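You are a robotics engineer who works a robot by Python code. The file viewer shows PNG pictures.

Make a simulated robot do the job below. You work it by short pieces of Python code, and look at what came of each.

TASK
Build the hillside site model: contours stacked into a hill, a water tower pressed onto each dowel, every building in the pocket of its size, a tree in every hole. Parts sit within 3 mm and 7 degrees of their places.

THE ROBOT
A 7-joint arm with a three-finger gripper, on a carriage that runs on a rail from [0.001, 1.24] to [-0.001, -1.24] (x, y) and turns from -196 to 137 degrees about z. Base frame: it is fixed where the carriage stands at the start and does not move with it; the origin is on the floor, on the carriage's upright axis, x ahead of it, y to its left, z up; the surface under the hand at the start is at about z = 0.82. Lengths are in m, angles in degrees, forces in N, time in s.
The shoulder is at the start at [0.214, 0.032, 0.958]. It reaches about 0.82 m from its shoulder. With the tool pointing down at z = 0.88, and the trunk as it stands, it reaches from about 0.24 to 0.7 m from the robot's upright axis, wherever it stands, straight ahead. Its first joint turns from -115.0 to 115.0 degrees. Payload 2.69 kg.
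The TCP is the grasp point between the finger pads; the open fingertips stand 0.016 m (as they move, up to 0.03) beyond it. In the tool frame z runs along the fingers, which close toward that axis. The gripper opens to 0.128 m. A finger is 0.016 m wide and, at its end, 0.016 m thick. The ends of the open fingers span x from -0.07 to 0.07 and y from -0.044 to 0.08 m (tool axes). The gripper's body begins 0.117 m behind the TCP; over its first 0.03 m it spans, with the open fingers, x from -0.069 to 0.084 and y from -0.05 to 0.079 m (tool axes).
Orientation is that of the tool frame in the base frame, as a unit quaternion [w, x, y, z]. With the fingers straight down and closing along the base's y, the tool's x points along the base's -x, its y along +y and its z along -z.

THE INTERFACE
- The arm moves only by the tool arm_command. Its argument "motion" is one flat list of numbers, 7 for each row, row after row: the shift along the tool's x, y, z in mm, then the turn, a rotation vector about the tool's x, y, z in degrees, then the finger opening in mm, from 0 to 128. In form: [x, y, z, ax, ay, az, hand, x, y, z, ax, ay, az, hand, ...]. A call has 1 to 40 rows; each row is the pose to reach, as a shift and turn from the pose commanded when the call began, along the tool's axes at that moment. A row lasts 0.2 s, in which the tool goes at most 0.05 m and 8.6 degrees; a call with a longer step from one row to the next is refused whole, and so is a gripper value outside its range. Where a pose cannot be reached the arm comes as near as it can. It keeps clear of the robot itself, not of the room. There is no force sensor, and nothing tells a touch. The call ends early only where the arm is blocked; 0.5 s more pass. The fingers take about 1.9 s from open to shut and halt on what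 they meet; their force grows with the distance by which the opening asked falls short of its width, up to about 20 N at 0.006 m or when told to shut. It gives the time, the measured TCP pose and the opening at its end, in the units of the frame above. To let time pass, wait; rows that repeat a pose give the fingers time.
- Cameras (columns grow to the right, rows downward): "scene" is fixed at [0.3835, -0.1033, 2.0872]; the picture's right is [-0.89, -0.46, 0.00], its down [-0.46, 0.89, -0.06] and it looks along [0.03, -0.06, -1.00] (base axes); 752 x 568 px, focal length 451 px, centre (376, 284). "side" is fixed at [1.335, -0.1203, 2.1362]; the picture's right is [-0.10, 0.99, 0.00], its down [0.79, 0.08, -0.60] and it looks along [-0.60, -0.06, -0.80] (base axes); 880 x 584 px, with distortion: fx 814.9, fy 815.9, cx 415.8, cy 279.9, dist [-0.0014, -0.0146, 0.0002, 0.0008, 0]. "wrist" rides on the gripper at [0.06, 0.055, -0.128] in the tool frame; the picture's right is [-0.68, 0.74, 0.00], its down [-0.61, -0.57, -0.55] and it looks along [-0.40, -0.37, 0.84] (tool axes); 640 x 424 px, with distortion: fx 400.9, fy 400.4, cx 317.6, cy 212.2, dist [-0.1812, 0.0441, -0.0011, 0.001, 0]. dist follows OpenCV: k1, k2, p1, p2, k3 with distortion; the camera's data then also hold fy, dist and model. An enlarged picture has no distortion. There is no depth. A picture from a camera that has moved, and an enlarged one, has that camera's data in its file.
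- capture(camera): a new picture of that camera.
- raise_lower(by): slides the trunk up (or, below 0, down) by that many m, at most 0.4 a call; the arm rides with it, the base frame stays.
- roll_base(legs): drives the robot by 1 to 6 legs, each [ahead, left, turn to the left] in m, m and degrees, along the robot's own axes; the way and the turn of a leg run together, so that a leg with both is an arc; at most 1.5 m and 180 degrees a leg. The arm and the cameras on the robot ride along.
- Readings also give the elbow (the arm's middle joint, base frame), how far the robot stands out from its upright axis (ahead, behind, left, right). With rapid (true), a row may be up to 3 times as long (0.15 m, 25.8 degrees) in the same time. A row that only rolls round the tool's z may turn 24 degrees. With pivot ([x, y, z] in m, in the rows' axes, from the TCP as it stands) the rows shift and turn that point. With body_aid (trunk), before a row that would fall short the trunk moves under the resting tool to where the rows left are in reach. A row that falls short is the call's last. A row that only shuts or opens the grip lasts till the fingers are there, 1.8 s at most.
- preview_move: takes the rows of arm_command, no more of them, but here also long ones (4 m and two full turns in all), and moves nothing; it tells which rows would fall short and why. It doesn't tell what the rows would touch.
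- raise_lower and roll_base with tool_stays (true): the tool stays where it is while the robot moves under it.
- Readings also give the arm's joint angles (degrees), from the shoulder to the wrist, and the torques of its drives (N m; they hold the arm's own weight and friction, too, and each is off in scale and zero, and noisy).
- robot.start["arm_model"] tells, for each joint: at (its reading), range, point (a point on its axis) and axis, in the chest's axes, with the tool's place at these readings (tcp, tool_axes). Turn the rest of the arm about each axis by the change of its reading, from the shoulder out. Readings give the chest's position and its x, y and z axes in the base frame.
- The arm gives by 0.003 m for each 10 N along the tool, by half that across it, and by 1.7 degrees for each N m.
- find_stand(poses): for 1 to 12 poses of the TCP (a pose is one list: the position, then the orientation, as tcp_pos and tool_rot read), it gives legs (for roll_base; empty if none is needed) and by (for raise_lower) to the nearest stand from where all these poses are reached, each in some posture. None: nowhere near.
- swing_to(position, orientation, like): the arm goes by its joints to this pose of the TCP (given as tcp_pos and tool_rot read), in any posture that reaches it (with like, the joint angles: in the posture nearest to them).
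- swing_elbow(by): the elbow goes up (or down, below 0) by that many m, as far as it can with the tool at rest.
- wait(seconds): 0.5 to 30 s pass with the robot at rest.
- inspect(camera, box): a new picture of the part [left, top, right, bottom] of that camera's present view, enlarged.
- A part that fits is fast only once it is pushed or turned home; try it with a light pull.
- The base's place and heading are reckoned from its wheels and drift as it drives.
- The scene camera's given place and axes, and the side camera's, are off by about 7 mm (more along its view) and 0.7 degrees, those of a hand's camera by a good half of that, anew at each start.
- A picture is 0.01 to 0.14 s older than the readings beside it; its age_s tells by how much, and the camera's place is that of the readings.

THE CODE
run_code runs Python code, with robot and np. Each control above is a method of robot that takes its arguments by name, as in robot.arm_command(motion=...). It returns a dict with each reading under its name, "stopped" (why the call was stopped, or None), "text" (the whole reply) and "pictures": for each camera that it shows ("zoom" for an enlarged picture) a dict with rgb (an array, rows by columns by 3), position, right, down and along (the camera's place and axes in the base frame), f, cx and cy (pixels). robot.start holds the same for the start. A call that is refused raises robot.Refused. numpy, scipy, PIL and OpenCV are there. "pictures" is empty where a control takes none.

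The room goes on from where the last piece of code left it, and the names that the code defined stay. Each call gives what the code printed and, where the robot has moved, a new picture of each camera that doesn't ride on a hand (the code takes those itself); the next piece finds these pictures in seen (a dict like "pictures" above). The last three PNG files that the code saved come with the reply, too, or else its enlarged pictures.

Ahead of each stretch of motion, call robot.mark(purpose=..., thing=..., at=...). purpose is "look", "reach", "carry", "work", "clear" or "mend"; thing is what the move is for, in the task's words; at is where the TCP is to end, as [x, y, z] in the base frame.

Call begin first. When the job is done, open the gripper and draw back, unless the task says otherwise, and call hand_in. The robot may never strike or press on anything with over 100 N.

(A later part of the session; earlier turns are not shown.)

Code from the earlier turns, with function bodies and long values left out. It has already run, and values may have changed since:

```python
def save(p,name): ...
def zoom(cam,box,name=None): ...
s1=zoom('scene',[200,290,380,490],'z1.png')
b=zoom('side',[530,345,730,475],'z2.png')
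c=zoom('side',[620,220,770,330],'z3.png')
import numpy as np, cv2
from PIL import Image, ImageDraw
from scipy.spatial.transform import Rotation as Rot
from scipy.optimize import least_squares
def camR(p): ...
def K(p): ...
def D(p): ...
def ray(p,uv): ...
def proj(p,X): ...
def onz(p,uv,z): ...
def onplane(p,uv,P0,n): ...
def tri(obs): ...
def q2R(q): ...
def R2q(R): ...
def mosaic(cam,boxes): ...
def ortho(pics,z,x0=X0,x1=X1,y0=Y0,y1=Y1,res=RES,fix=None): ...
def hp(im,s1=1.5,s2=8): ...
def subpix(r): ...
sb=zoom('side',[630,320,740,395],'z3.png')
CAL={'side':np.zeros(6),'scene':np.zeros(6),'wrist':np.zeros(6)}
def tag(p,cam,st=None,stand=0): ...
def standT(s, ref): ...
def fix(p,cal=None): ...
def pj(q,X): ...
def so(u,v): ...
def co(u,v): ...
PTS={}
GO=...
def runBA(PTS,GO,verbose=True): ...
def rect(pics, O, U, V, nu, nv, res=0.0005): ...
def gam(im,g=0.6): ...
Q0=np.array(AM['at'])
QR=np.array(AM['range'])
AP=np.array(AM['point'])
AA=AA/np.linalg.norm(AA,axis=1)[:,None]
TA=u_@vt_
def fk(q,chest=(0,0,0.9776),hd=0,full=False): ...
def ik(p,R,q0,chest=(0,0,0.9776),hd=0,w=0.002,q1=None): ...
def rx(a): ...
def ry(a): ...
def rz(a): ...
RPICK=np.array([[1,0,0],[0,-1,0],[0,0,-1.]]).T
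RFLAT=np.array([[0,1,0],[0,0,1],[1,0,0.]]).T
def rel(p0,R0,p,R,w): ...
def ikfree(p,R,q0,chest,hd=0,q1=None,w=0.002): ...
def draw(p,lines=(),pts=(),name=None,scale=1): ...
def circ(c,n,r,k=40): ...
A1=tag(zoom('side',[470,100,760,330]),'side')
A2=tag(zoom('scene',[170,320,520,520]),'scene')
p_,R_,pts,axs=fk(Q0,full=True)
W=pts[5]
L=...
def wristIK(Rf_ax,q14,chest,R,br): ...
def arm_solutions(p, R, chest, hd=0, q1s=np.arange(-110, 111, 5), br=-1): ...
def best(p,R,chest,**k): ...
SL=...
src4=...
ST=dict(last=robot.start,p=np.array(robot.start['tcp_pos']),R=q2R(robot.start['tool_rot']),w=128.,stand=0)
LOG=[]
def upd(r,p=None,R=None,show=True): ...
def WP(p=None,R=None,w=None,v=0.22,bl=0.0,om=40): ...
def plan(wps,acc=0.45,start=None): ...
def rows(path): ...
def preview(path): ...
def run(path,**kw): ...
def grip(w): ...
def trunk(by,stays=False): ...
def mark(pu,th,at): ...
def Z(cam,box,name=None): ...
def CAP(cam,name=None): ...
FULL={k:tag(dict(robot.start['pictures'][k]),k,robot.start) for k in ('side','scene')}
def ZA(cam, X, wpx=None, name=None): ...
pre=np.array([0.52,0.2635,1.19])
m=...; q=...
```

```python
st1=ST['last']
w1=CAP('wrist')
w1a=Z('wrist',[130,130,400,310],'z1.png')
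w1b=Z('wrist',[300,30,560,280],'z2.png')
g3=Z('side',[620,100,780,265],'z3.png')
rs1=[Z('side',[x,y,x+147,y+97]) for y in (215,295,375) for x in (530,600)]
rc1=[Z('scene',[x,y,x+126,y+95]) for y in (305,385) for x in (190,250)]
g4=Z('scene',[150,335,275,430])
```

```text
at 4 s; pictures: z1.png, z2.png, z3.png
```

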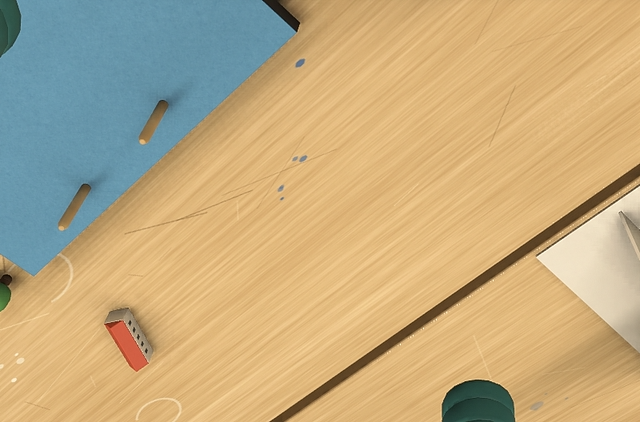

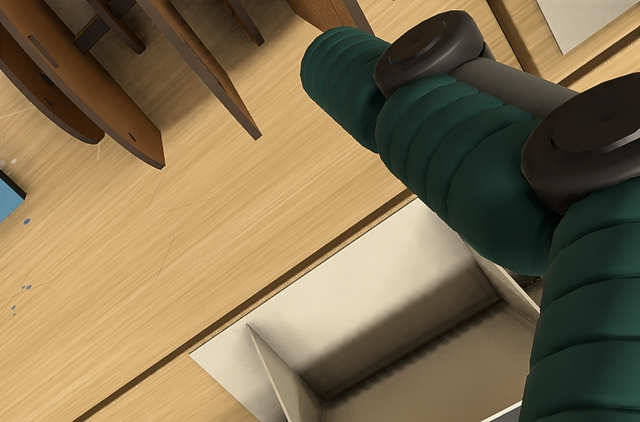

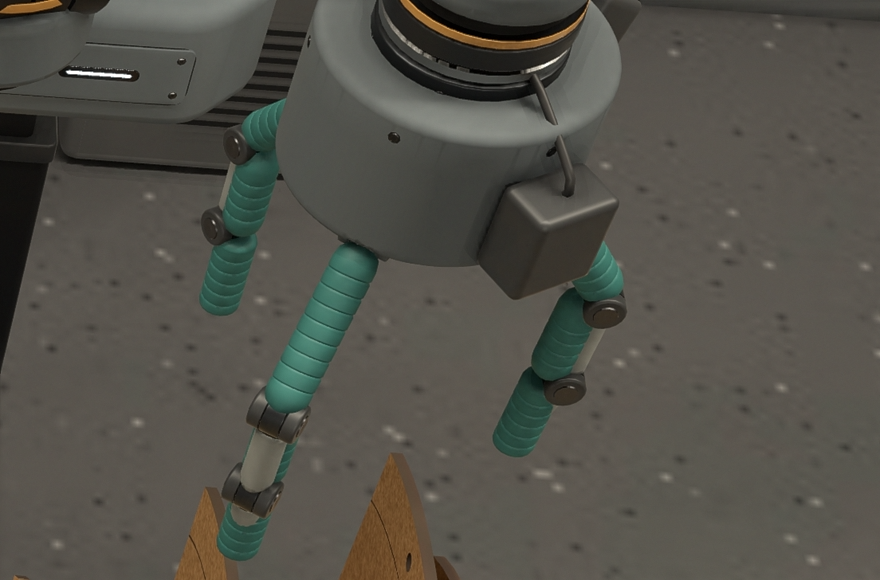

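```python
PTS['spot'][1].extend([(w1a,(300,63),1),(w1b,(26.5,221.5),1)])
PTS['spot2'][1].append((w1a,(303.5,158.5),1)); PTS['spot3'][1].append((w1a,(280.7,188.5),1))
PTS['bBL'][1].append((w1a,(34,276),1)); PTS['bBR'][1].append((w1a,(296.5,32),1))
PTS['d1'][1].append((w1a,(61.5,228.5),1)); PTS['d2'][1].append((w1a,(142.5,141.5),1))
PTS['p2cornerP'][1].append((w1b,(165,167),1.5)); PTS['p4cornerP'][1].append((w1b,(262,136),1.5)); PTS['p4cornerM'][1].append((w1b,(255,140),1.5))
GO+= [(g3,(565,391),1.5,90,0,1),(g3,(605,313),1.5,90,1,1),(g3,(213,227),1.5,-30,0,-1),(g3,(234,146),1.5,-30,1,-1),(g3,(276,498),1.5,210,0,-1),(g3,(301,426),1.5,210,1,-1)]
cal,P3,ex=runBA(PTS,GO); CAL.update(cal)
try:
    r=robot.swing_to(position=list(pre),orientation=R2q(RPICK),like=[-80,66,40,55,-148,-102,46]); upd(r,pre,RPICK)
except robot.Refused as e: print('refused',e)
```

```text
spot [ 0.6676 -0.0834  0.8215] [ 0.  -0.4] [-0.3  0.3] [-0.3 -0. ] [0.2 0.1] [0.1 0.3] [0.2 0.3]
spot2 [ 0.7275 -0.1456  0.8215] [-0.  -0.6] [-0.5  0. ] [ 0.1 -0.2] [-0.5  0.3]
spot3 [ 0.7349 -0.1816  0.8215] [ 0.  -0.4] [0.1 0.1] [ 0.2 -0.2] [-0.2  0.5]
bBL [ 0.644  -0.3968  0.8408] [-0.2 -0.3] [-0.8  0.1] [ 0.  -0.3] [-0.3  0.2]
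bBR [ 0.6449 -0.0578  0.8408] [-0.8 -0. ] [-0.7  1.2] [-0.4 -0.3] [0.6 0.4]
bFR [ 0.3553 -0.0577  0.8408] [-0.4  0. ] [-0.2  0.5]
bFL [ 0.3551 -0.3966  0.8408] [ 0.1 -0.4] [-0.3 -0.3]
bcusp [ 0.4014 -0.2713  0.8408] [-0.1  0.3] [0.3 0.2]
bR [ 0.4187 -0.0572  0.8408] [-0.2  0.9] [-0.1  0.2] [-1.2 -0.5]
d1 [ 0.6204 -0.2855  0.8973] [-0.1 -0.3] [-0.3 -0.1] [ 0.4 -0.5] [-0.5  0.4]
d2 [ 0.6156 -0.1777  0.8972] [-0.1 -0.2] [-0.5  0. ] [-0.1 -0.7] [-0.1  0.7]
p2cornerP [0.6899 0.0947 0.925 ] [-0.8 -0.7] [-0.8 -0.3] [ 0.  -0.6] [ 0.9 -1. ]
p4cornerP [0.6901 0.1778 1.0161] [ 0.3 -0. ] [ 0.3 -0.1] [ 0.  -0.1] [0.3 0.7]
p4cornerM [0.6901 0.1723 1.0161] [-0.6 -0.5] [0.1 0. ] [ 0.4 -0.7] [0.9 1.8]
p2cuspP [0.4904 0.0955 0.9698] [-0.8 -1.5] [ 1.  -0.1]
cap wrist [ 0.9 -0.6]
cap wrist [ 1.4 -1.8]
cap wrist [-0.8  3. ]
cap wrist [-0.6 -1.2]
cap side [0.3 2. ]
cap side [0.3 1.7]
cap side [-0.2 -0.4]
cap side [0.  0.8]
cap side [0.5 2.2]
cap scene [-0.5  1.1]
cap scene [2.8 0.4]
cap side [0.6 0. ]
cap side [0.9 0.5]
cap side [-1.7 -1.2]
cap side [-0.3 -1.4]
cap side [0.1 0.2]
cap side [-0.3 -1.4]
side [-0.1734 -0.0245 -0.0567] [ 1.1954 -6.375  -4.3575] sd [0.0593 0.0714 0.0746] [1.6933 2.3122 3.1673]
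scene [ 0.3215 -1.0672 -0.2026] [-0.2785  0.7616  7.7407] sd [0.0695 0.0856 0.0945] [1.8045 1.6198 3.4435]
wrist [-0.6282  0.1702  0.0157] [ 7.5505 -0.5157  5.3543] sd [0.0574 0.0659 0.086 ] [0.2444 1.6783 2.5432]
z [0.8215 0.8408] [0.0031 0.0031] g [ 0.0787 -0.0237  0.0802 -0.0651  0.0091  0.0086] [0.0002 0.003  0.0003 0.0031 0.0002 0.0003] cost 25.157910251996334 137
d1 sd [0.7614 0.7195 3.0669]
d2 sd [0.6074 0.5723 3.0642]
t 10.5 stopped None tcp [0.5204 0.2638 1.1893] err mm [ 0.4  0.3 -0.7] deg [ 0.11  0.11 -0.11] w 0.1281 
  q [-80.9, 67.1, 40.7, 53.0, -147.0, -104.4, 46.8] tq [-0.6, 0.1, -15.41, -5.58, -0.11, 0.11, -0.02] chest [-0.0, 0.0001, 1.2546]
at 10 s; pictures: scene, side
```

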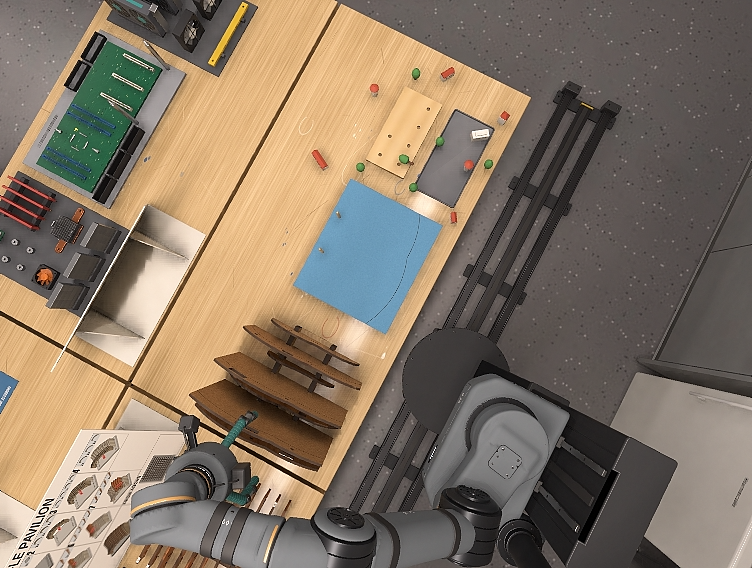

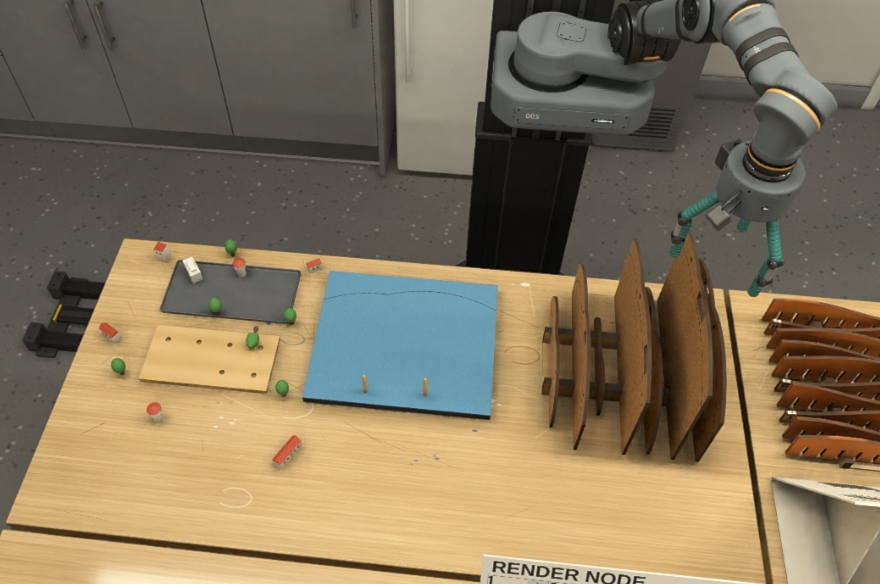

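```python
st2=ST['last']
w2=CAP('wrist'); w2a=Z('wrist',[100,0,480,250],'z1.png')
g5=Z('side',[660,140,820,300],'z2.png')
g6=Z('scene',[170,385,296,480],'z3.png')
rc2=[Z('scene',[x,y,x+126,y+95]) for y in (305,385) for x in (180,250)]
```

```text
at 10 s; pictures: z1.png, z2.png, z3.png
```

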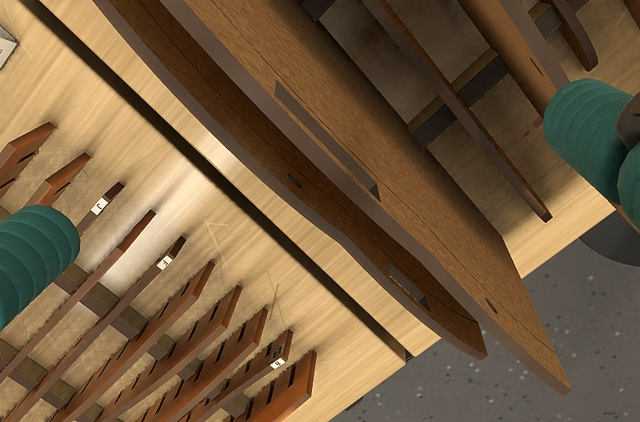

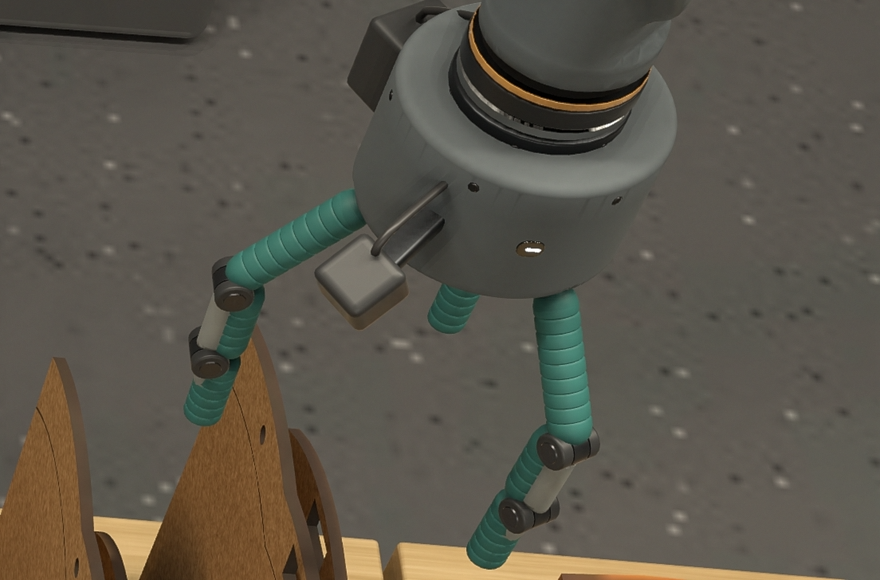

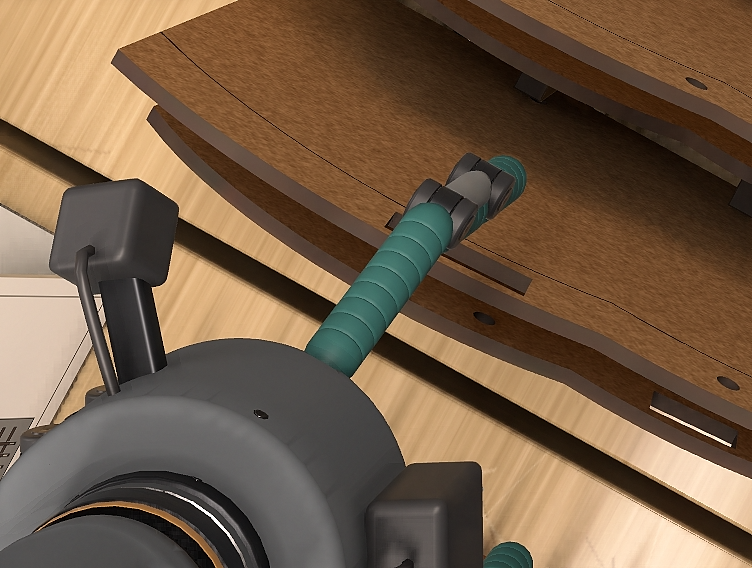

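```python
src5=r'''
def runBA(PTS,GO,verbose=1,CONS=None):
    names=list(PTS); x0=[np.concatenate([CAL[k] for k in ('side','scene','wrist')]),[0.82,0.84],[0.079,-0.024,0.08,-0.065,0.009,0.009]]
    for n in names: x0.append(tri([(fix(o[0]),o[1]) for o in PTS[n][1]])[0])
    keys=[]
    for p in [o[0] for n in names for o in PTS[n][1] if o[0]['cam']=='wrist']+[g[0] for g in GO]:
        k=tuple(p['tcp'])
        if k not in keys: keys.append(k)
    n0=26+3*len(names); x0.append(np.zeros(6*len(keys))); x0=np.concatenate(x0)
    def unpack(x): return {'side':x[0:6],'scene':x[6:12],'wrist':x[12:18]}
    def res(x,rep=False):
        cal=unpack(x); zt,zb=x[18:20]; g=x[20:26]; out=[]; cache={}
        E={k:(Rot.from_rotvec(x[n0+6*i:n0+6*i+3]).as_matrix(),x[n0+6*i+3:n0+6*i+6]) for i,k in enumerate(keys)}
        def F(p):
            if id(p) not in cache:
                q=fix(p,cal)
                if p['cam']=='wrist':
                    dR,dt=E[tuple(p['tcp'])]; q['position']=p['tcp']+dt+dR@(q['position']-p['tcp'])
                    for a_ in ('right','down','along'): q[a_]=dR@q[a_]
                cache[id(p)]=q
            return cache[id(p)]
        for k,(sr,st) in dict(side=(0.5,0.005),scene=(0.5,0.005),wrist=(0.3,0.003)).items():
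            out+=list(cal[k][:3]/np.radians(sr)); out+=list(cal[k][3:]/np.array([st,st,2*st]))
        out.append((zt-0.82)/0.005)
        for i in range(len(keys)): out+=list(x[n0+6*i:n0+6*i+3]/np.radians(0.1))+list(x[n0+6*i+3:n0+6*i+6]/0.0004)
        for i,n in enumerate(names):
            X=x[26+3*i:29+3*i]; kind,obs=PTS[n]
            if kind=='table': out.append((X[2]-zt)/0.0001)
            if kind=='base': out.append((X[2]-zb)/0.0001)
            es=[]
            for p,uv,s in obs:
                e=pj(F(p),X)[0]-uv; out+=list(e/s); es.append(np.round(e,1))
            if rep and not n.startswith('t'): print(n,X,*(es if verbose>1 or np.abs(es).max()>2 else []))
        for p,uv,s,ph,j,sd in GO:
            ph=np.radians(ph); u=np.array([np.cos(ph),np.sin(ph),0]); t=np.array([-np.sin(ph),np.cos(ph),0]); dR,dt=E[tuple(p['tcp'])]
            X=p['tcp']+dt+dR@p['R']@(g[2*j]*u+sd*g[4+j]*t+np.array([0,0,g[2*j+1]]))
            e=pj(F(p),X)[0]-uv; out+=list(e/s)
            if rep and (verbose>1 or np.abs(e).max()>2.5): print('cap',p['cam'],np.round(e,1))
        return np.array(out)
    r=least_squares(res,x0,x_scale=0.001,loss='soft_l1',f_scale=2,max_nfev=25)
    C=np.linalg.inv(r.jac.T@r.jac); sd=np.sqrt(np.diag(C))
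    if verbose:
        res(r.x,True)
        for i,k in enumerate(['side','scene','wrist']): print(k,np.degrees(r.x[6*i:6*i+3]),r.x[6*i+3:6*i+6]*1000,'sd',np.degrees(sd[6*i:6*i+3]),sd[6*i+3:6*i+6]*1000)
        print('z',r.x[18:20],sd[18:20],'g',r.x[20:26],sd[20:26],'cost',r.cost,len(r.fun)-len(r.x))
        for i,k in enumerate(keys): print('pose',np.array(k),np.round(np.degrees(r.x[n0+6*i:n0+6*i+3]),2),np.round(r.x[n0+6*i+3:n0+6*i+6]*1000,2))
        for n in ['d1','d2']: i=names.index(n); print(n,'sd',sd[26+3*i:29+3*i]*1000)
    return unpack(r.x),{n:r.x[26+3*i:29+3*i] for i,n in enumerate(names)},r.x[18:26]
'''
open('h5.py','w').write(src5); exec(src5)
PTS['p6hole']=('free',[(w2a,(490.5,306),1),(g5,(262.5,435),1),(g6,(728.5,383),1),(g3,(409,562),1),(c,(419.5,210.5),1)])
PTS['p7hole']=('free',[(w2a,(294.5,180.5),1),(g6,(484.5,318),1),(sb,(664,58),1)])
PTS['p6nearM']=('free',[(w2a,(571,388),1.5),(g3,(392,453),1.5),(s1,(466,503),1.5)])
PTS['p6farM']=('free',[(g6,(118,49),1),(b,(783,227),1)])
PTS['p6farP']=('free',[(g6,(111,64),1),(b,(801,228),1)])
PTS['p6pock']=('free',[(w2a,(380,201),1.5),(g6,(524,295),1.5),(c,(466,371),2)])
GO+=[(g5,(233,297),1.5,90,1,-1),(g5,(209,365),1.5,90,0,-1),(g5,(551,453),1.5,-30,1,1),(g5,(513,517),1.5,-30,0,1)]
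cal,P3,ex=runBA(PTS,GO); CAL.update(cal)
```

```text
spot [ 0.6668 -0.0834  0.8207]
spot2 [ 0.7266 -0.1456  0.8207]
spot3 [ 0.734  -0.1816  0.8207]
bBL [ 0.643  -0.3968  0.84  ]
bBR [ 0.6441 -0.0578  0.84  ]
bFR [ 0.3543 -0.0574  0.84  ]
bFL [ 0.3539 -0.3966  0.84  ]
bcusp [ 0.4003 -0.2713  0.84  ]
bR [ 0.4177 -0.0572  0.84  ]
d1 [ 0.6196 -0.2855  0.8967]
d2 [ 0.6149 -0.1776  0.8966]
p2cornerP [0.6894 0.0947 0.9244]
p4cornerP [0.6899 0.1779 1.0158]
p4cornerM [0.6899 0.1723 1.0158]
p2cuspP [0.49   0.0956 0.9696] [-1.  -2.1] [ 1.4 -0.2]
p6hole [0.427  0.2579 1.0532]
p7hole [0.5262 0.2996 1.0009]
p6nearM [0.3513 0.2589 1.0465] [-0.9  1.9] [0.3 0.1] [ 1.  -6.5]
p6farM [0.6903 0.2572 1.0544]
p6farP [0.69   0.2633 1.0543]
p6pock [0.5077 0.2577 1.0752]
cap wrist [0.1 2.6]
cap side [1.3 4.2]
cap side [2.2 4.4]
side [-0.1155 -0.0397 -0.018 ] [ 1.8603 -5.1596 -3.758 ] sd [0.0581 0.0748 0.0842] [1.8493 2.2718 3.9047]
scene [ 0.2553 -0.9588 -0.1727] [-1.8757 -0.103   7.2651] sd [0.0642 0.0875 0.104 ] [1.8144 1.617  3.7405]
wrist [-0.4511  0.0589 -0.0216] [7.8307 0.1083 4.9732] sd [0.0872 0.0863 0.0898] [0.2935 1.6607 2.5153]
z [0.8207 0.84  ] [0.0032 0.0032] g [ 0.0788 -0.024   0.0802 -0.0656  0.0089  0.0085] [0.0003 0.003  0.0003 0.003  0.0002 0.0003] cost 44.50314043861026 163
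pose [0.5735 0.1431 1.0441] [ 0.04 -0.01 -0.01] [-0.03  0.02 -0.34]
pose [0.5741 0.1429 1.3241] [-0.03 -0.06 -0.02] [ 0.79  0.15 -0.31]
pose [0.5204 0.2638 1.1893] [ 0.   -0.11 -0.07] [-0.7  -0.19  0.88]
d1 sd [0.9414 1.2425 3.1158]
d2 sd [0.7793 0.9859 3.1089]
at 10 s; pictures: none, as the robot has not moved
```

```python
YF={k:0.0472+0.042*(k-1) for k in range(1,8)}; YF[6]=0.2577; YF[4]=0.1728; YF[7]=0.2996
def gridim(im,x0,z0,res,step=0.02,sx=1,sz=-1):
    I=Image.fromarray(im); d=ImageDraw.Draw(I,'RGBA'); h,w=im.shape[:2]
    xs=np.arange(np.ceil(min(x0,x0+sx*w*res)/step),max(x0,x0+sx*w*res)/step)*step
    for x in xs: u=(x-x0)/res*sx; d.line([(u,0),(u,h)],fill=(255,255,255,60)); d.text((u+2,1),'%d'%round(x*1000),fill='yellow')
    zs=np.arange(np.ceil(min(z0,z0+sz*h*res)/step),max(z0,z0+sz*h*res)/step)*step
    for z in zs: v=(z-z0)/res*sz; d.line([(0,v),(w,v)],fill=(255,255,255,60)); d.text((1,v+1),'%d'%round(z*1000),fill='yellow')
    return np.array(I)
def face(pp,k,ztop,nv): return gridim(gam(rect(pp,[0.34,YF[k],ztop],[1,0,0],[0,0,-1],900,nv,0.0004)),0.34,ztop,0.0004)
Image.fromarray(np.vstack([face(rs1,6,1.10,350),face(rc2,4,1.07,350)])).save('z1.png')
Image.fromarray(np.vstack([face(rc2,7,1.04,250),face(rc2,2,1.0,450)])).save('z2.png')
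Image.fromarray(np.vstack([face(rs1,5,0.97,200),face(rc2,1,0.93,280),face(rc2,3,0.90,200)])).save('z3.png')
```

```text
at 10 s; pictures: z1.png, z2.png, z3.png
```

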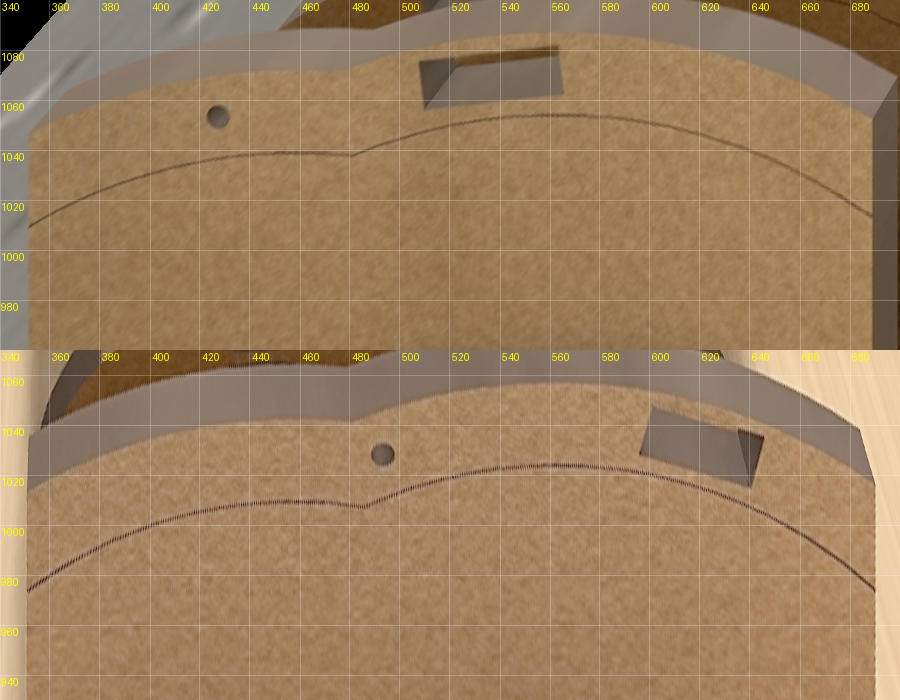

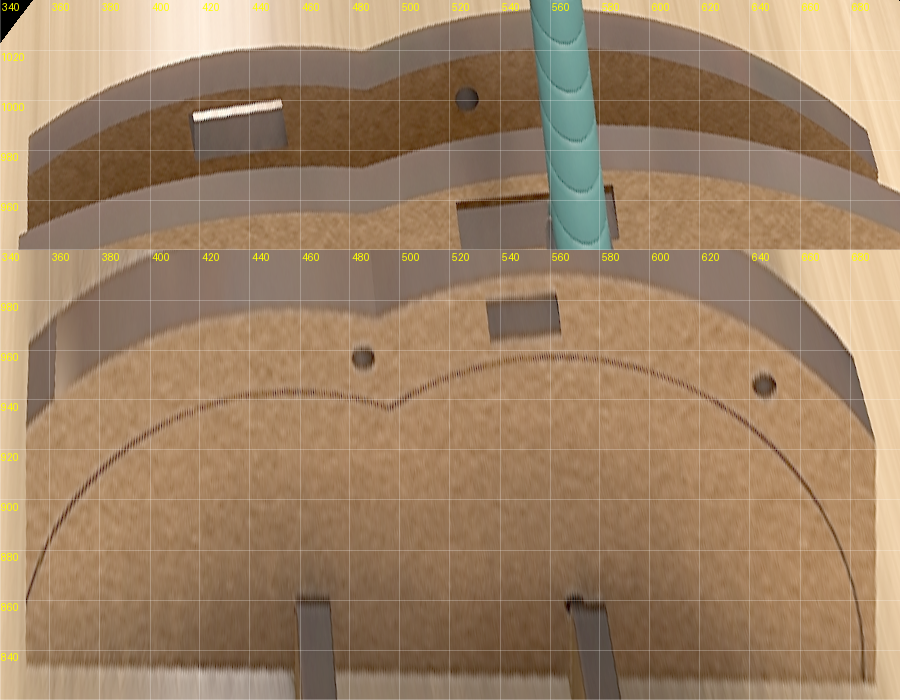

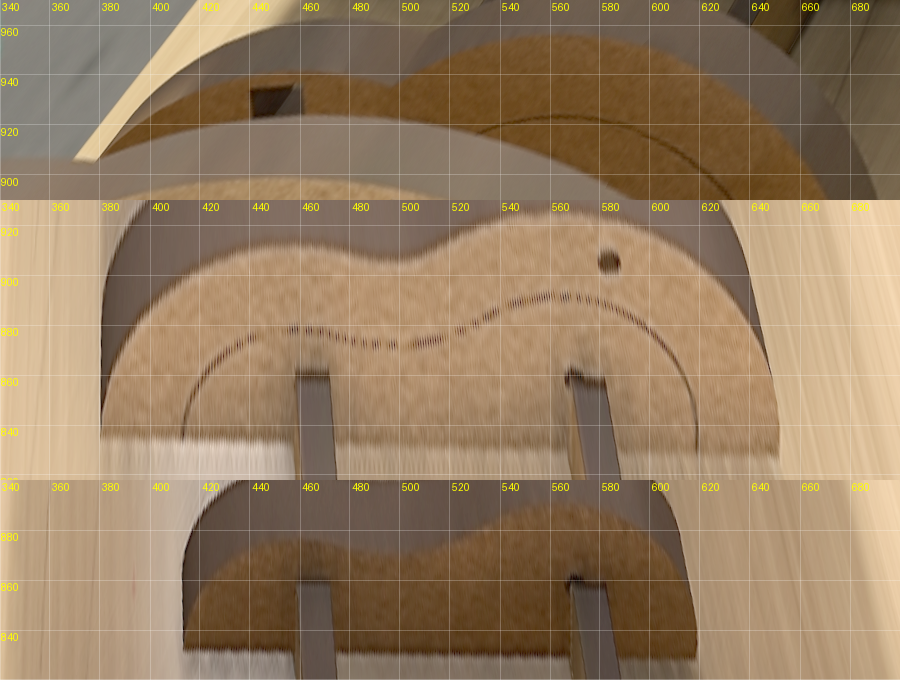

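```python
src6=r'''
from scipy.interpolate import BSpline
def RAP(al,ps): return rz(ps)@rx(-al)@RPICK
def spline(ctrl,n=60,v=0.22,om=36,w=None):
    # ctrl rows: x,y,z,alpha,psi ; clamped B-spline
    C=np.array(ctrl,float); k=min(3,len(C)-1); t=np.concatenate([[0]*k,np.linspace(0,1,len(C)-k+1),[1]*k]); S=BSpline(t,C,k)
    return [WP(x[:3],RAP(x[3],x[4]),w=w,v=v,om=om) for x in S(np.linspace(0,1,n+1)[1:])]
def feas(path,chest,step=2,br=-1,mm=2):
    for p,R,w in path[::-1][::step][::-1]:
        s=[(m,q) for m,q in arm_solutions(p,R,chest,br=br) if m>mm]
        if s:
            m,q=max(s,key=lambda x:x[0]); print(np.round(p,3),'wrist',np.round(p-0.28*R[:,2],2),'q1',s[0][1][0],s[-1][1][0],'best',round(m),np.round(q))
        else: print(np.round(p,3),'NONE')
'''
open('h6.py','w').write(src6); exec(src6)
G1=np.array([0.499,0.2652,1.063])
hov=np.array([0.411,-0.2485,0.945])
ctrl=[[*(G1+[0,0,0.225]),0,0],[*(G1+[0,0,0.26]),0,0],[0.51,0.17,1.33,12,5],[0.55,-0.05,1.27,35,35],[0.56,-0.25,1.12,62,75],[0.45,-0.26,1.0,83,90],[*(hov+[0,0,0.02]),83.5,90],[*hov,83.5,90]]
pth=plan([WP(G1+[0,0,0.04],v=0.08),WP(G1+[0,0,0.225])]+spline(ctrl),start=(G1,RPICK,0))
feas(pth,(0,0,1.256))
full=plan([WP(G1)])+pth+plan([WP(hov-[0,0,0.08])],start=(hov,RAP(83.5,90),0))
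r=preview(full)
```

```text
[0.499 0.265 1.072] wrist [0.5  0.27 1.35] q1 -105.0 50.0 best 14 [  50.  -99.   67.   29. -148. -102.   80.]
[0.499 0.265 1.103] wrist [0.5  0.27 1.38] q1 -105.0 45.0 best 15 [  45.  -94.   59.   38. -149. -100.   80.]
[0.499 0.265 1.168] wrist [0.5  0.27 1.45] q1 -100.0 40.0 best 18 [  35.  -84.   48.   44. -146. -107.   83.]
[0.499 0.265 1.254] wrist [0.5  0.27 1.53] q1 -85.0 25.0 best 26 [ -80.   65.   37.   44. -138. -122.   57.]
[0.503 0.231 1.32 ] wrist [0.5  0.25 1.6 ] q1 -65.0 5.0 best 30 [ -20.  -14.   21.   56. -134. -134.   80.]
[0.516 0.146 1.317] wrist [0.5  0.21 1.59] q1 -70.0 15.0 best 24 [   5.  -43.   23.   55. -140. -138.   78.]
[0.529 0.063 1.298] wrist [0.49 0.17 1.56] q1 20.0 45.0 best 14 [  40.  -81.   34.   45. -150. -139.   68.]
[ 0.541 -0.013  1.271] NONE
[ 0.549 -0.081  1.236] wrist [0.43 0.05 1.45] q1 -100.0 85.0 best 18 [-45.  58.   2. 119. 146. -37. -14.]
[ 0.552 -0.143  1.196] wrist [ 0.38 -0.02  1.38] q1 -105.0 105.0 best 32 [-70. 102.  18. 115.  67.  -4.  28.]
[ 0.547 -0.196  1.15 ] wrist [ 0.34 -0.1   1.3 ] q1 -90.0 105.0 best 23 [-60. 110.  28. 124. -32. -38. 122.]
[ 0.527 -0.236  1.098] wrist [ 0.28 -0.17  1.21] q1 -70.0 105.0 best 21 [-45. 114.  45. 125. -40. -70. 120.]
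[ 0.482 -0.255  1.036] wrist [ 0.21 -0.23  1.1 ] q1 -50.0 105.0 best 26 [-20. 109.  66. 120. -55. -92. 110.]
[ 0.425 -0.252  0.976] wrist [ 0.15 -0.25  1.01] q1 -35.0 105.0 best 34 [  5. 101.  86. 113. -75. -93.  99.]
[ 0.411 -0.249  0.945] wrist [ 0.13 -0.25  0.98] q1 -30.0 105.0 best 36 [ 15.  96.  93. 111. -80. -90.  94.]
40 rows; preview: would fall short: row 21, 22, 23, 24, 25, 26, 27, 28, 29, 30, 31, 32, 33, 34, 35, 36, 37, 38, 39, 40 (row 21: the arm would meet the robot's body; short by 0.004 m and 1.0 degrees; another posture of the arm reaches the last pose; with body_aid the robot looks for a place from which the rows are in reach)
at 10 s; pictures: scene, side
```

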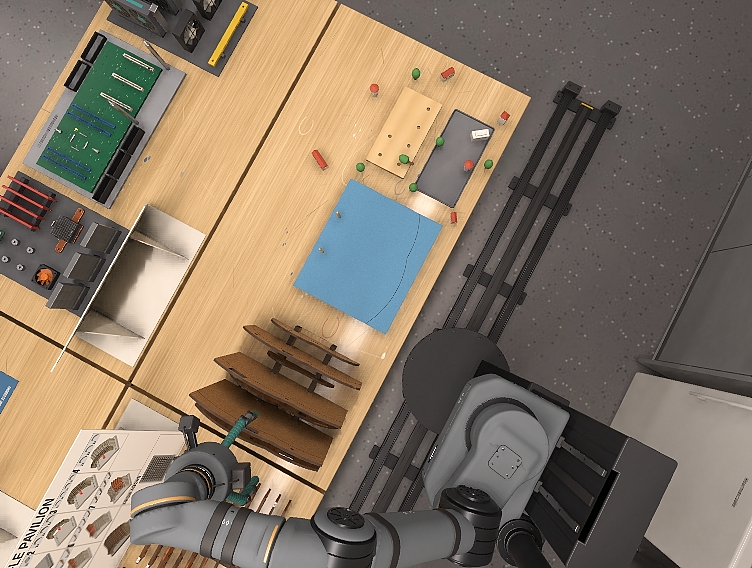

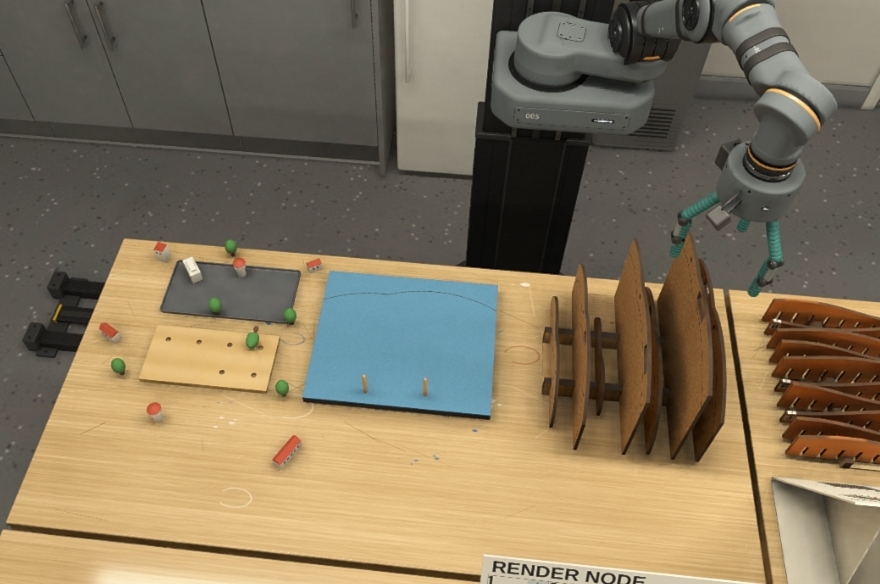

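```python
ch=(0,0,1.256)
qa=[q for m,q in arm_solutions(G1+[0,0,0.245],RPICK,ch,q1s=[-45])][0]
qb=[q for m,q in arm_solutions(hov,RAP(83.5,90),ch,q1s=[20])][0]
print(qa,qb)
for s in np.linspace(0,1,9):
    p,R=fk(qa*(1-s)+qb*s,ch); t=R[:,2]; print(np.round(p,3),'al',round(np.degrees(np.arccos(-t[2]))),'psi',round(np.degrees(np.arctan2(t[1],t[0]))+90),'xyaw',round(np.degrees(np.arctan2(R[1,0],R[0,0]))),np.round(p-0.28*t,2))
ctrl=[[*(G1+[0,0,0.225]),0,0],[*(G1+[0,0,0.265]),0,0],[0.51,0.16,1.335,0,25],[0.54,-0.08,1.30,8,75],[0.56,-0.28,1.2,45,95],[0.47,-0.27,1.02,80,90],[*(hov+[0,0,0.02]),83.5,90],[*hov,83.5,90]]
pth=plan([WP(G1+[0,0,0.04],v=0.08),WP(G1+[0,0,0.225])]+spline(ctrl),start=(G1,RPICK,0))
feas(pth,ch)
full=plan([WP(G1)])+pth+plan([WP(hov-[0,0,0.08])],start=(hov,RAP(83.5,90),0))
r=preview(full)
```

```text
[ -45.       19.8186   22.028    56.9723 -135.5424 -125.9921   69.6426] [ 20.      90.9979  94.1679 113.0132 -79.7831 -88.9819  89.9252]
[0.499 0.265 1.308] al 0 psi 115 xyaw 0 [0.5  0.27 1.59]
[0.526 0.19  1.23 ] al 16 psi 242 xyaw -22 [0.59 0.15 1.5 ]
[0.533 0.117 1.165] al 32 psi 223 xyaw -47 [0.63 0.01 1.4 ]
[0.529 0.049 1.115] al 47 psi 203 xyaw -80 [ 0.61 -0.14  1.31]
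[ 0.52  -0.016  1.075] al 60 psi 182 xyaw -125 [ 0.53 -0.26  1.21]
[ 0.507 -0.081  1.041] al 71 psi 160 xyaw -175 [ 0.41 -0.33  1.13]
[ 0.485 -0.145  1.009] al 79 psi 136 xyaw 145 [ 0.29 -0.34  1.06]
[ 0.451 -0.204  0.976] al 83 psi 112 xyaw 115 [ 0.19 -0.31  1.01]
[ 0.411 -0.249  0.945] al 83 psi 90 xyaw 90 [ 0.13 -0.25  0.98]
[0.499 0.265 1.087] wrist [0.5  0.27 1.37] q1 -105.0 50.0 best 13 [  45.  -94.   59.   42. -151.  -95.   78.]
[0.499 0.265 1.129] wrist [0.5  0.27 1.41] q1 -105.0 45.0 best 15 [  40.  -89.   53.   44. -149. -100.   80.]
[0.499 0.265 1.213] wrist [0.5  0.27 1.49] q1 -95.0 30.0 best 22 [  30.  -79.   46.   37. -139. -120.   89.]
[0.499 0.263 1.299] wrist [0.5  0.26 1.58] q1 -70.0 10.0 best 31 [   0.  -43.   28.   49. -133. -129.   89.]
[0.505 0.206 1.328] wrist [0.51 0.21 1.61] q1 -65.0 15.0 best 31 [ -10.  -22.   18.   58. -133. -131.   66.]
[0.513 0.142 1.327] wrist [0.51 0.15 1.61] q1 -65.0 25.0 best 31 [ -50.   45.   21.   54. -133. -132.   25.]
[0.521 0.077 1.321] wrist [0.51 0.09 1.6 ] q1 -65.0 45.0 best 30 [  35.  -64.   25.   48. -134. -134.   36.]
[0.529 0.008 1.309] wrist [0.5  0.03 1.59] q1 -65.0 60.0 best 24 [  55.  -79.   29.   45. -140. -128.   12.]
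[ 0.537 -0.065  1.291] wrist [ 0.48 -0.04  1.57] q1 -70.0 80.0 best 21 [ -65.   93.   32.   45. -143. -110.  -61.]
[ 0.545 -0.139  1.265] wrist [ 0.45 -0.12  1.53] q1 -75.0 105.0 best 22 [ -70.  109.   36.   47. -142.  -93.  -91.]
[ 0.548 -0.204  1.228] wrist [ 0.4  -0.2   1.46] q1 -85.0 65.0 best 33 [ -45.   99.   24.   85. -131.  -63. -139.]
[ 0.54  -0.25   1.179] wrist [ 0.34 -0.25  1.37] q1 -70.0 100.0 best 18 [ 80. -58.  12. 129. -69. -20. 152.]
[ 0.515 -0.269  1.116] wrist [ 0.27 -0.28  1.25] q1 -60.0 105.0 best 31 [-25. 104.  42. 112. -77. -70. 140.]
[ 0.475 -0.267  1.043] wrist [ 0.21 -0.27  1.12] q1 -45.0 105.0 best 29 [-15. 106.  64. 115. -67. -88. 117.]
[ 0.425 -0.253  0.976] wrist [ 0.15 -0.25  1.01] q1 -35.0 105.0 best 34 [  5. 101.  85. 113. -75. -93. 100.]
[ 0.411 -0.248  0.945] wrist [ 0.13 -0.25  0.98] q1 -30.0 105.0 best 36 [ 15.  96.  93. 111. -80. -90.  94.]
43 rows; preview: would fall short: row 16, 17, 18, 19, 20, 21, 22 (row 16: joint 2, 7 at its end (1 is at the shoulder); short by 0.012 m and 3.0 degrees; another posture of the arm reaches the last pose; with body_aid the robot looks for a place from which the rows are in reach)
at 10 s; pictures: scene, side
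```

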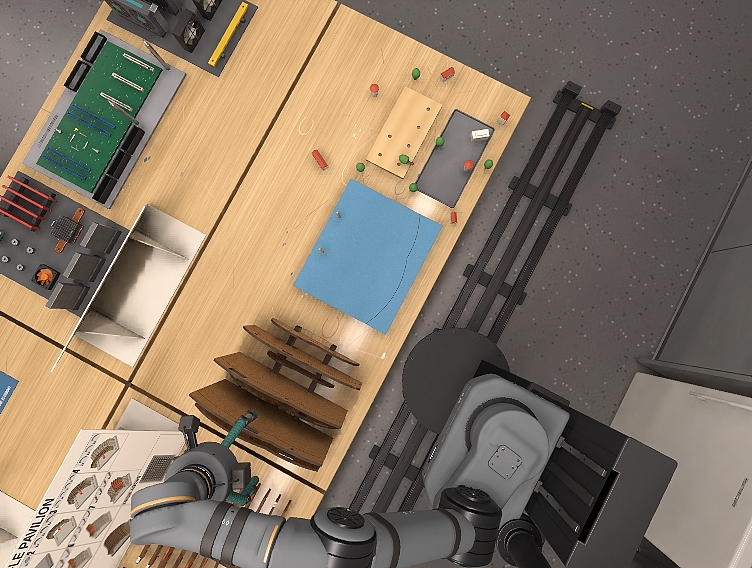

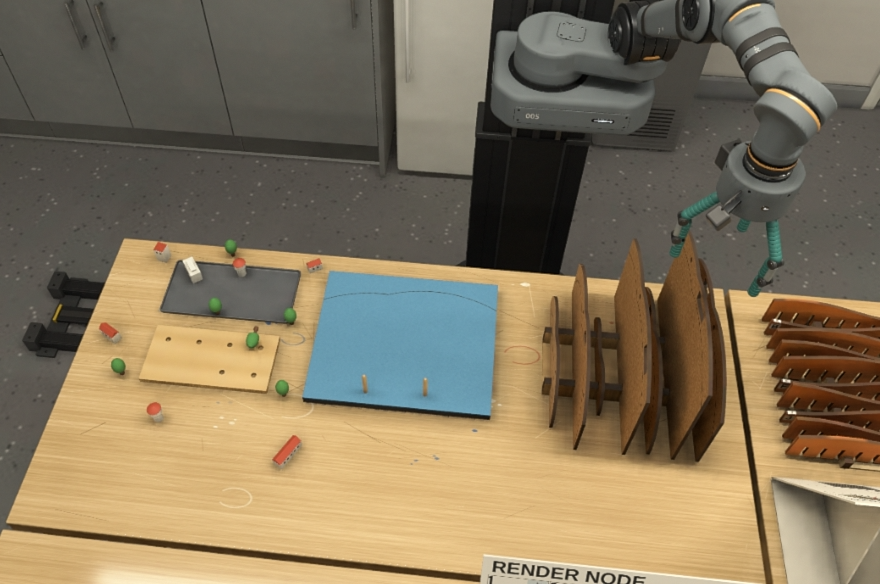

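```python
ctrl=[[*(G1+[0,0,0.225]),0,0],[*(G1+[0,0,0.265]),0,0],[0.50,0.16,1.335,0,30],[0.52,-0.04,1.30,10,90],[0.52,-0.22,1.18,50,110],[0.46,-0.25,1.02,80,95],[*(hov+[0,0,0.02]),83.5,90],[*hov,83.5,90]]
pth=plan([WP(G1+[0,0,0.04],v=0.08),WP(G1+[0,0,0.225])]+spline(ctrl),start=(G1,RPICK,0))
def feas2(path,chest,q1f,step=2,br=1):
    n=len(path)
    for i in list(range(0,n-1,step))+[n-1]:
        p,R,w=path[i]; s=[(m,q) for m,q in arm_solutions(p,R,chest,br=br) if m>2]
        if s:
            m,q=min(s,key=lambda x:abs(x[1][0]-q1f(i/(n-1)))); print(i,np.round(p,3),'wrist',np.round(p-0.28*R[:,2],2),'q1',s[0][1][0],s[-1][1][0],'m',round(m),np.round(q))
        else: print(np.round(p,3),'NONE')
feas2(pth,ch,lambda s:-60+80*s)
for i,(s,y,h,lift) in enumerate(SL):
    row=[]
    for dz in np.arange(-0.15,0.4,0.05):
        c_=(0,0,0.9776+dz); zt=0.828+h-0.012
        xp=0.644-h+0.012; zp=0.865+0.006*i
        ms=[best((0.51,y,zt),RPICK,c_,br=1)[0],best((0.51,y,zt+lift),RPICK,c_,br=1)[0],best((xp,-0.235,zp),RAP(82,90),c_,br=1)[0],best((xp-0.05,-0.235,zp+0.06),RAP(82,90),c_,br=1)[0]]
        row.append('%.2f:%d'%(dz,min(ms)) if min(ms)>0 else '')
    print(s,[r for r in row if r])
```

```text
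0 [0.499 0.265 1.072] wrist [0.5  0.27 1.35] q1 -105.0 50.0 m 3 [ -45.   20.   29.  105.  -14.   53. -169.]
2 [0.499 0.265 1.104] wrist [0.5  0.27 1.38] q1 -105.0 45.0 m 3 [ -40.   13.   25.  103.  -16.   60. -169.]
4 [0.499 0.265 1.173] wrist [0.5  0.27 1.45] q1 -100.0 35.0 m 2 [-75.  59.  32.  74. -26.  89. 170.]
6 [0.499 0.265 1.261] wrist [0.5  0.27 1.54] q1 -85.0 -50.0 m 3 [-50.  27.  21.  71. -34. 107. 169.]
8 [0.5   0.237 1.322] wrist [0.5  0.24 1.6 ] q1 -65.0 10.0 m 24 [-40.  17.  19.  58. -47. 130. 148.]
10 [0.501 0.187 1.329] wrist [0.5  0.19 1.61] q1 -65.0 20.0 m 33 [-35.  17.  15.  63. -47. 128. 130.]
12 [0.504 0.138 1.326] wrist [0.5  0.15 1.61] q1 -70.0 30.0 m 28 [-30.  17.  10.  70. -44. 122. 113.]
14 [0.508 0.089 1.32 ] wrist [0.49 0.1  1.6 ] q1 -75.0 45.0 m 24 [-25.  18.   6.  78. -41. 115.  98.]
16 [0.512 0.039 1.31 ] wrist [0.48 0.05 1.59] q1 -80.0 65.0 m 19 [-20.  20.   1.  86. -36. 104.  82.]
18 [ 0.515 -0.015  1.294] wrist [ 0.46 -0.    1.57] q1 -85.0 85.0 m 14 [-15.  25.  -4.  97. -26.  89.  65.]
20 [ 0.518 -0.073  1.269] wrist [ 0.42 -0.07  1.53] q1 -95.0 105.0 m 10 [-10.  36.  -8. 110.  -9.  71.  40.]
22 [ 0.518 -0.133  1.233] wrist [ 0.37 -0.16  1.47] q1 -85.0 105.0 m 12 [ -5.  52.  -6. 123.  19.  58.  -2.]
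24 [ 0.512 -0.185  1.185] wrist [ 0.32 -0.23  1.38] q1 -70.0 105.0 m 16 [  0.  66.   8. 131.  46.  61. -52.]
26 [ 0.497 -0.223  1.124] wrist [ 0.26 -0.28  1.27] q1 -55.0 105.0 m 12 [  5.  75.  31. 135.  59.  72. -94.]
28 [ 0.468 -0.242  1.052] wrist [ 0.2  -0.28  1.13] q1 -45.0 105.0 m 15 [  10.   83.   60.  132.   59.   84. -127.]
30 [ 0.424 -0.248  0.978] wrist [ 0.15 -0.26  1.02] q1 -35.0 50.0 m 28 [  15.   92.   86.  119.   50.   90. -140.]
32 [ 0.411 -0.249  0.945] wrist [ 0.13 -0.25  0.98] q1 -30.0 95.0 m 30 [  20.   91.   94.  113.   48.   89. -142.]
6 ['0.25:6', '0.30:20', '0.35:20']
4 ['0.15:19', '0.20:15', '0.25:14', '0.30:17', '0.35:17']
7 ['0.15:15', '0.20:19', '0.25:15', '0.30:11', '0.35:16']
2 ['0.05:17', '0.10:18', '0.15:21', '0.20:19', '0.25:17', '0.30:15', '0.35:15']
5 ['0.00:19', '0.05:17', '0.10:13', '0.15:17', '0.20:12', '0.25:16', '0.30:19', '0.35:22']
1 ['-0.10:19', '-0.05:23', '0.00:22', '0.05:22', '0.10:24', '0.15:23', '0.20:21', '0.25:19', '0.30:17', '0.35:17']
3 ['-0.15:30', '-0.10:30', '-0.05:25', '0.00:20', '0.05:17', '0.10:13', '0.15:13', '0.20:16', '0.25:18', '0.30:20', '0.35:21']
at 10 s; pictures: none, as the robot has not moved
```

```python
def platepts(h,x0,x1,zt):
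    # outline in tool coords: x0..x1, back edge at zt
    xs=np.linspace(x0,x1,9); return np.array([[x,0.004,z] for x in xs for z in np.linspace(zt-h,zt,5)])
TOPS={1:0.925,2:0.99,3:0.892,4:1.057,5:0.957,6:1.087,7:1.022}
def clearance(path,pp,left):
    best_=[]
    for i,(p,R,w) in enumerate(path):
        X=p+pp@R.T; dm=9
        for k in left:
            lo=np.array([0.35,YF[k],0.8]);hi=np.array([0.69,YF[k]+0.006,TOPS[k]])
            # sample more densely along the plate
            dm=min(dm,np.linalg.norm(np.maximum(np.maximum(lo-X,X-hi),0),axis=1).min())
        best_.append((round(dm*1000),round(X[:,2].min(),3),round(X[:,0].min(),2),round(X[:,0].max(),2)))
    return best_
ctrl=[[*(G1+[0,0,0.225]),0,0],[*(G1+[0,0,0.27]),0,0],[0.50,0.17,1.335,0,-35],[0.50,0.0,1.33,0,-100],[0.49,-0.16,1.27,15,-165],[0.48,-0.19,1.15,55,-205],[0.45,-0.21,1.05,78,-245],[*(hov+[0,0,0.04]),83.5,-270],[*hov,83.5,-270]]
pth=plan([WP(G1+[0,0,0.04],v=0.08),WP(G1+[0,0,0.225])]+spline(ctrl,n=80,om=41),start=(G1,RPICK,0))
feas2(pth,ch,lambda s:-60+100*s,br=-1)
pp=np.array([[x,0.004,z] for x in np.linspace(-0.148,0.191,35) for z in np.linspace(0,0.234,24)])
print(clearance(pth,pp,[1,2,3,4,5,7]))
full=plan([WP(G1)])+pth+plan([WP(hov-[0,0,0.08])],start=(hov,RAP(83.5,90),0))
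r=preview(full)
```

```text
0 [0.499 0.265 1.072] wrist [0.5  0.27 1.35] q1 -105.0 50.0 m 3 [ -85.   71.   43.   78. -161.  -69.   33.]
2 [0.499 0.265 1.103] wrist [0.5  0.27 1.38] q1 -105.0 45.0 m 3 [ -70.   53.   33.   89. -161.  -68.   36.]
4 [0.499 0.265 1.169] wrist [0.5  0.27 1.45] q1 -100.0 40.0 m 6 [ -50.   27.   22.   91. -158.  -79.   45.]
6 [0.499 0.265 1.255] wrist [0.5  0.27 1.54] q1 -85.0 20.0 m 17 [ -45.   20.   19.   75. -147. -104.   58.]
8 [0.499 0.245 1.324] wrist [0.5  0.24 1.6 ] q1 -65.0 5.0 m 32 [ -40.   16.   20.   56. -132. -131.   79.]
10 [0.5   0.201 1.333] wrist [0.5  0.2  1.61] q1 -65.0 15.0 m 32 [ -40.   23.   17.   58. -132. -132.   90.]
12 [0.5   0.158 1.334] wrist [0.5  0.16 1.61] q1 -65.0 25.0 m 30 [ -35.   23.   13.   64. -134. -129.   98.]
14 [0.5   0.116 1.333] wrist [0.5  0.12 1.61] q1 -65.0 35.0 m 28 [ -30.   23.   10.   69. -135. -127.  108.]
16 [0.5   0.074 1.33 ] wrist [0.5  0.07 1.61] q1 -65.0 45.0 m 26 [ -25.   23.    8.   72. -136. -125.  117.]
18 [0.499 0.033 1.326] wrist [0.51 0.03 1.61] q1 -60.0 45.0 m 26 [ -20.   24.    8.   73. -137. -125.  127.]
20 [ 0.498 -0.008  1.319] wrist [ 0.51 -0.01  1.6 ] q1 -55.0 40.0 m 27 [ -15.   25.    9.   74. -136. -125.  138.]
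22 [ 0.496 -0.048  1.308] wrist [ 0.52 -0.06  1.59] q1 -45.0 65.0 m 24 [ -10.   26.   11.   74. -135. -125.  148.]
24 [ 0.494 -0.085  1.294] wrist [ 0.53 -0.12  1.57] q1 -35.0 70.0 m 15 [  -5.   28.   14.   73. -132. -126.  157.]
26 [ 0.492 -0.118  1.276] wrist [ 0.53 -0.18  1.55] q1 -20.0 75.0 m 6 [   0.   30.   18.   73. -128. -126.  166.]
28 [ 0.489 -0.146  1.253] wrist [ 0.52 -0.24  1.51] q1 65.0 85.0 m 4 [  65.  -50.   28.   65. -120. -120. -168.]
30 [ 0.486 -0.165  1.224] wrist [ 0.49 -0.31  1.47] q1 -25.0 95.0 m 3 [ -25.   77.   49.   37.  -89. -161. -157.]
32 [ 0.483 -0.178  1.192] wrist [ 0.45 -0.36  1.41] q1 -25.0 105.0 m 5 [  10.   45.   32.   86. -115. -113.  167.]
34 [ 0.478 -0.187  1.158] wrist [ 0.39 -0.39  1.34] q1 -30.0 95.0 m 15 [  15.   47.   36.   97. -111. -104.  157.]
36 [ 0.47  -0.195  1.123] wrist [ 0.33 -0.39  1.26] q1 -40.0 105.0 m 30 [  20.   51.   41.  110. -105.  -94.  142.]
38 [ 0.46  -0.204  1.088] wrist [ 0.26 -0.37  1.19] q1 -35.0 105.0 m 25 [ 25.  54.  50. 122. -97. -87. 123.]
40 [ 0.445 -0.216  1.051] wrist [ 0.2  -0.33  1.12] q1 -45.0 105.0 m 17 [ 30.  59.  63. 130. -87. -84. 102.]
42 [ 0.426 -0.234  1.009] wrist [ 0.15 -0.28  1.05] q1 -35.0 105.0 m 15 [ 35.  65.  80. 132. -78. -85.  83.]
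44 [ 0.411 -0.248  0.954] wrist [ 0.13 -0.25  0.99] q1 -30.0 105.0 m 24 [ 40.  68.  97. 123. -74. -87.  75.]
45 [ 0.411 -0.249  0.945] wrist [ 0.13 -0.25  0.98] q1 -30.0 105.0 m 26 [ 40.  68.  99. 121. -74. -87.  76.]
[(38, np.float64(0.838), np.float64(0.35), np.float64(0.69)), (38, np.float64(0.853), np.float64(0.35), np.float64(0.69)), (38, np.float64(0.869), np.float64(0.35), np.float64(0.69)), (38, np.float64(0.894), np.float64(0.35), np.float64(0.69)), (38, np.float64(0.935), np.float64(0.35), np.float64(0.69)), (38, np.float64(0.978), np.float64(0.35), np.float64(0.69)), (38, np.float64(1.021), np.float64(0.35), np.float64(0.69)), (57, np.float64(1.064), np.float64(0.35), np.float64(0.69)), (49, np.float64(1.09), np.float64(0.35), np.float64(0.69)), (40, np.float64(1.097), np.float64(0.36), np.float64(0.68)), (42, np.float64(1.099), np.float64(0.36), np.float64(0.67)), (43, np.float64(1.1), np.float64(0.37), np.float64(0.66)), (43, np.float64(1.1), np.float64(0.38), np.float64(0.64)), (42, np.float64(1.099), np.float64(0.4), np.float64(0.63)), (42, np.float64(1.099), np.float64(0.41), np.float64(0.6)), (41, np.float64(1.098), np.float64(0.43), np.float64(0.58)), (39, np.float64(1.096), np.float64(0.45), np.float64(0.56)), (38, np.float64(1.095), np.float64(0.47), np.float64(0.53)), (35, np.float64(1.092), np.float64(0.48), np.float64(0.5)), (34, np.float64(1.089), np.float64(0.47), np.float64(0.51)), (44, np.float64(1.085), np.float64(0.44), np.float64(0.53)), (61, np.float64(1.081), np.float64(0.41), np.float64(0.55)), (81, np.float64(1.076), np.float64(0.38), np.float64(0.57)), (82, np.float64(1.07), np.float64(0.35), np.float64(0.58)), (84, np.float64(1.064), np.float64(0.33), np.float64(0.6)), (91, np.float64(1.057), np.float64(0.31), np.float64(0.61)), (101,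 np.float64(1.05), np.float64(0.29), np.float64(0.62)), (111, np.float64(1.043), np.float64(0.29), np.float64(0.63)), (119, np.float64(1.036), np.float64(0.28), np.float64(0.63)), (127, np.float64(1.03), np.float64(0.28), np.float64(0.63)), (132, np.float64(1.024), np.float64(0.29), np.float64(0.63)), (115, np.float64(1.02), np.float64(0.29), np.float64(0.64)), (87, np.float64(1.017), np.float64(0.3), np.float64(0.66)), (59, np.float64(1.015), np.float64(0.3), np.float64(0.67)), (40, np.float64(1.013), np.float64(0.3), np.float64(0.69)), (27, np.float64(1.012), np.float64(0.31), np.float64(0.7)), (22, np.float64(1.011), np.float64(0.32), np.float64(0.71)), (19, np.float64(1.009), np.float64(0.33), np.float64(0.72)), (17, np.float64(1.006), np.float64(0.34), np.float64(0.72)), (20, np.float64(1.002), np.float64(0.35), np.float64(0.72)), (35, np.float64(0.996), np.float64(0.36), np.float64(0.71)), (61, np.float64(0.988), np.float64(0.38), np.float64(0.7)), (72, np.float64(0.975), np.float64(0.39), np.float64(0.68)), (93, np.float64(0.953), np.float64(0.41), np.float64(0.66)), (104, np.float64(0.931), np.float64(0.41), np.float64(0.64)), (105, np.float64(0.922), np.float64(0.41), np.float64(0.64))]
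57 rows; preview: would fall short: row 24, 25, 26, 27, 28, 29 (row 24: joint 2, 7 at its end (1 is at the shoulder); short by 0.034 m and 16.0 degrees; another posture of the arm reaches the last pose; with body_aid the robot looks for a place from which the rows are in reach)
at 10 s; pictures: scene, side
```

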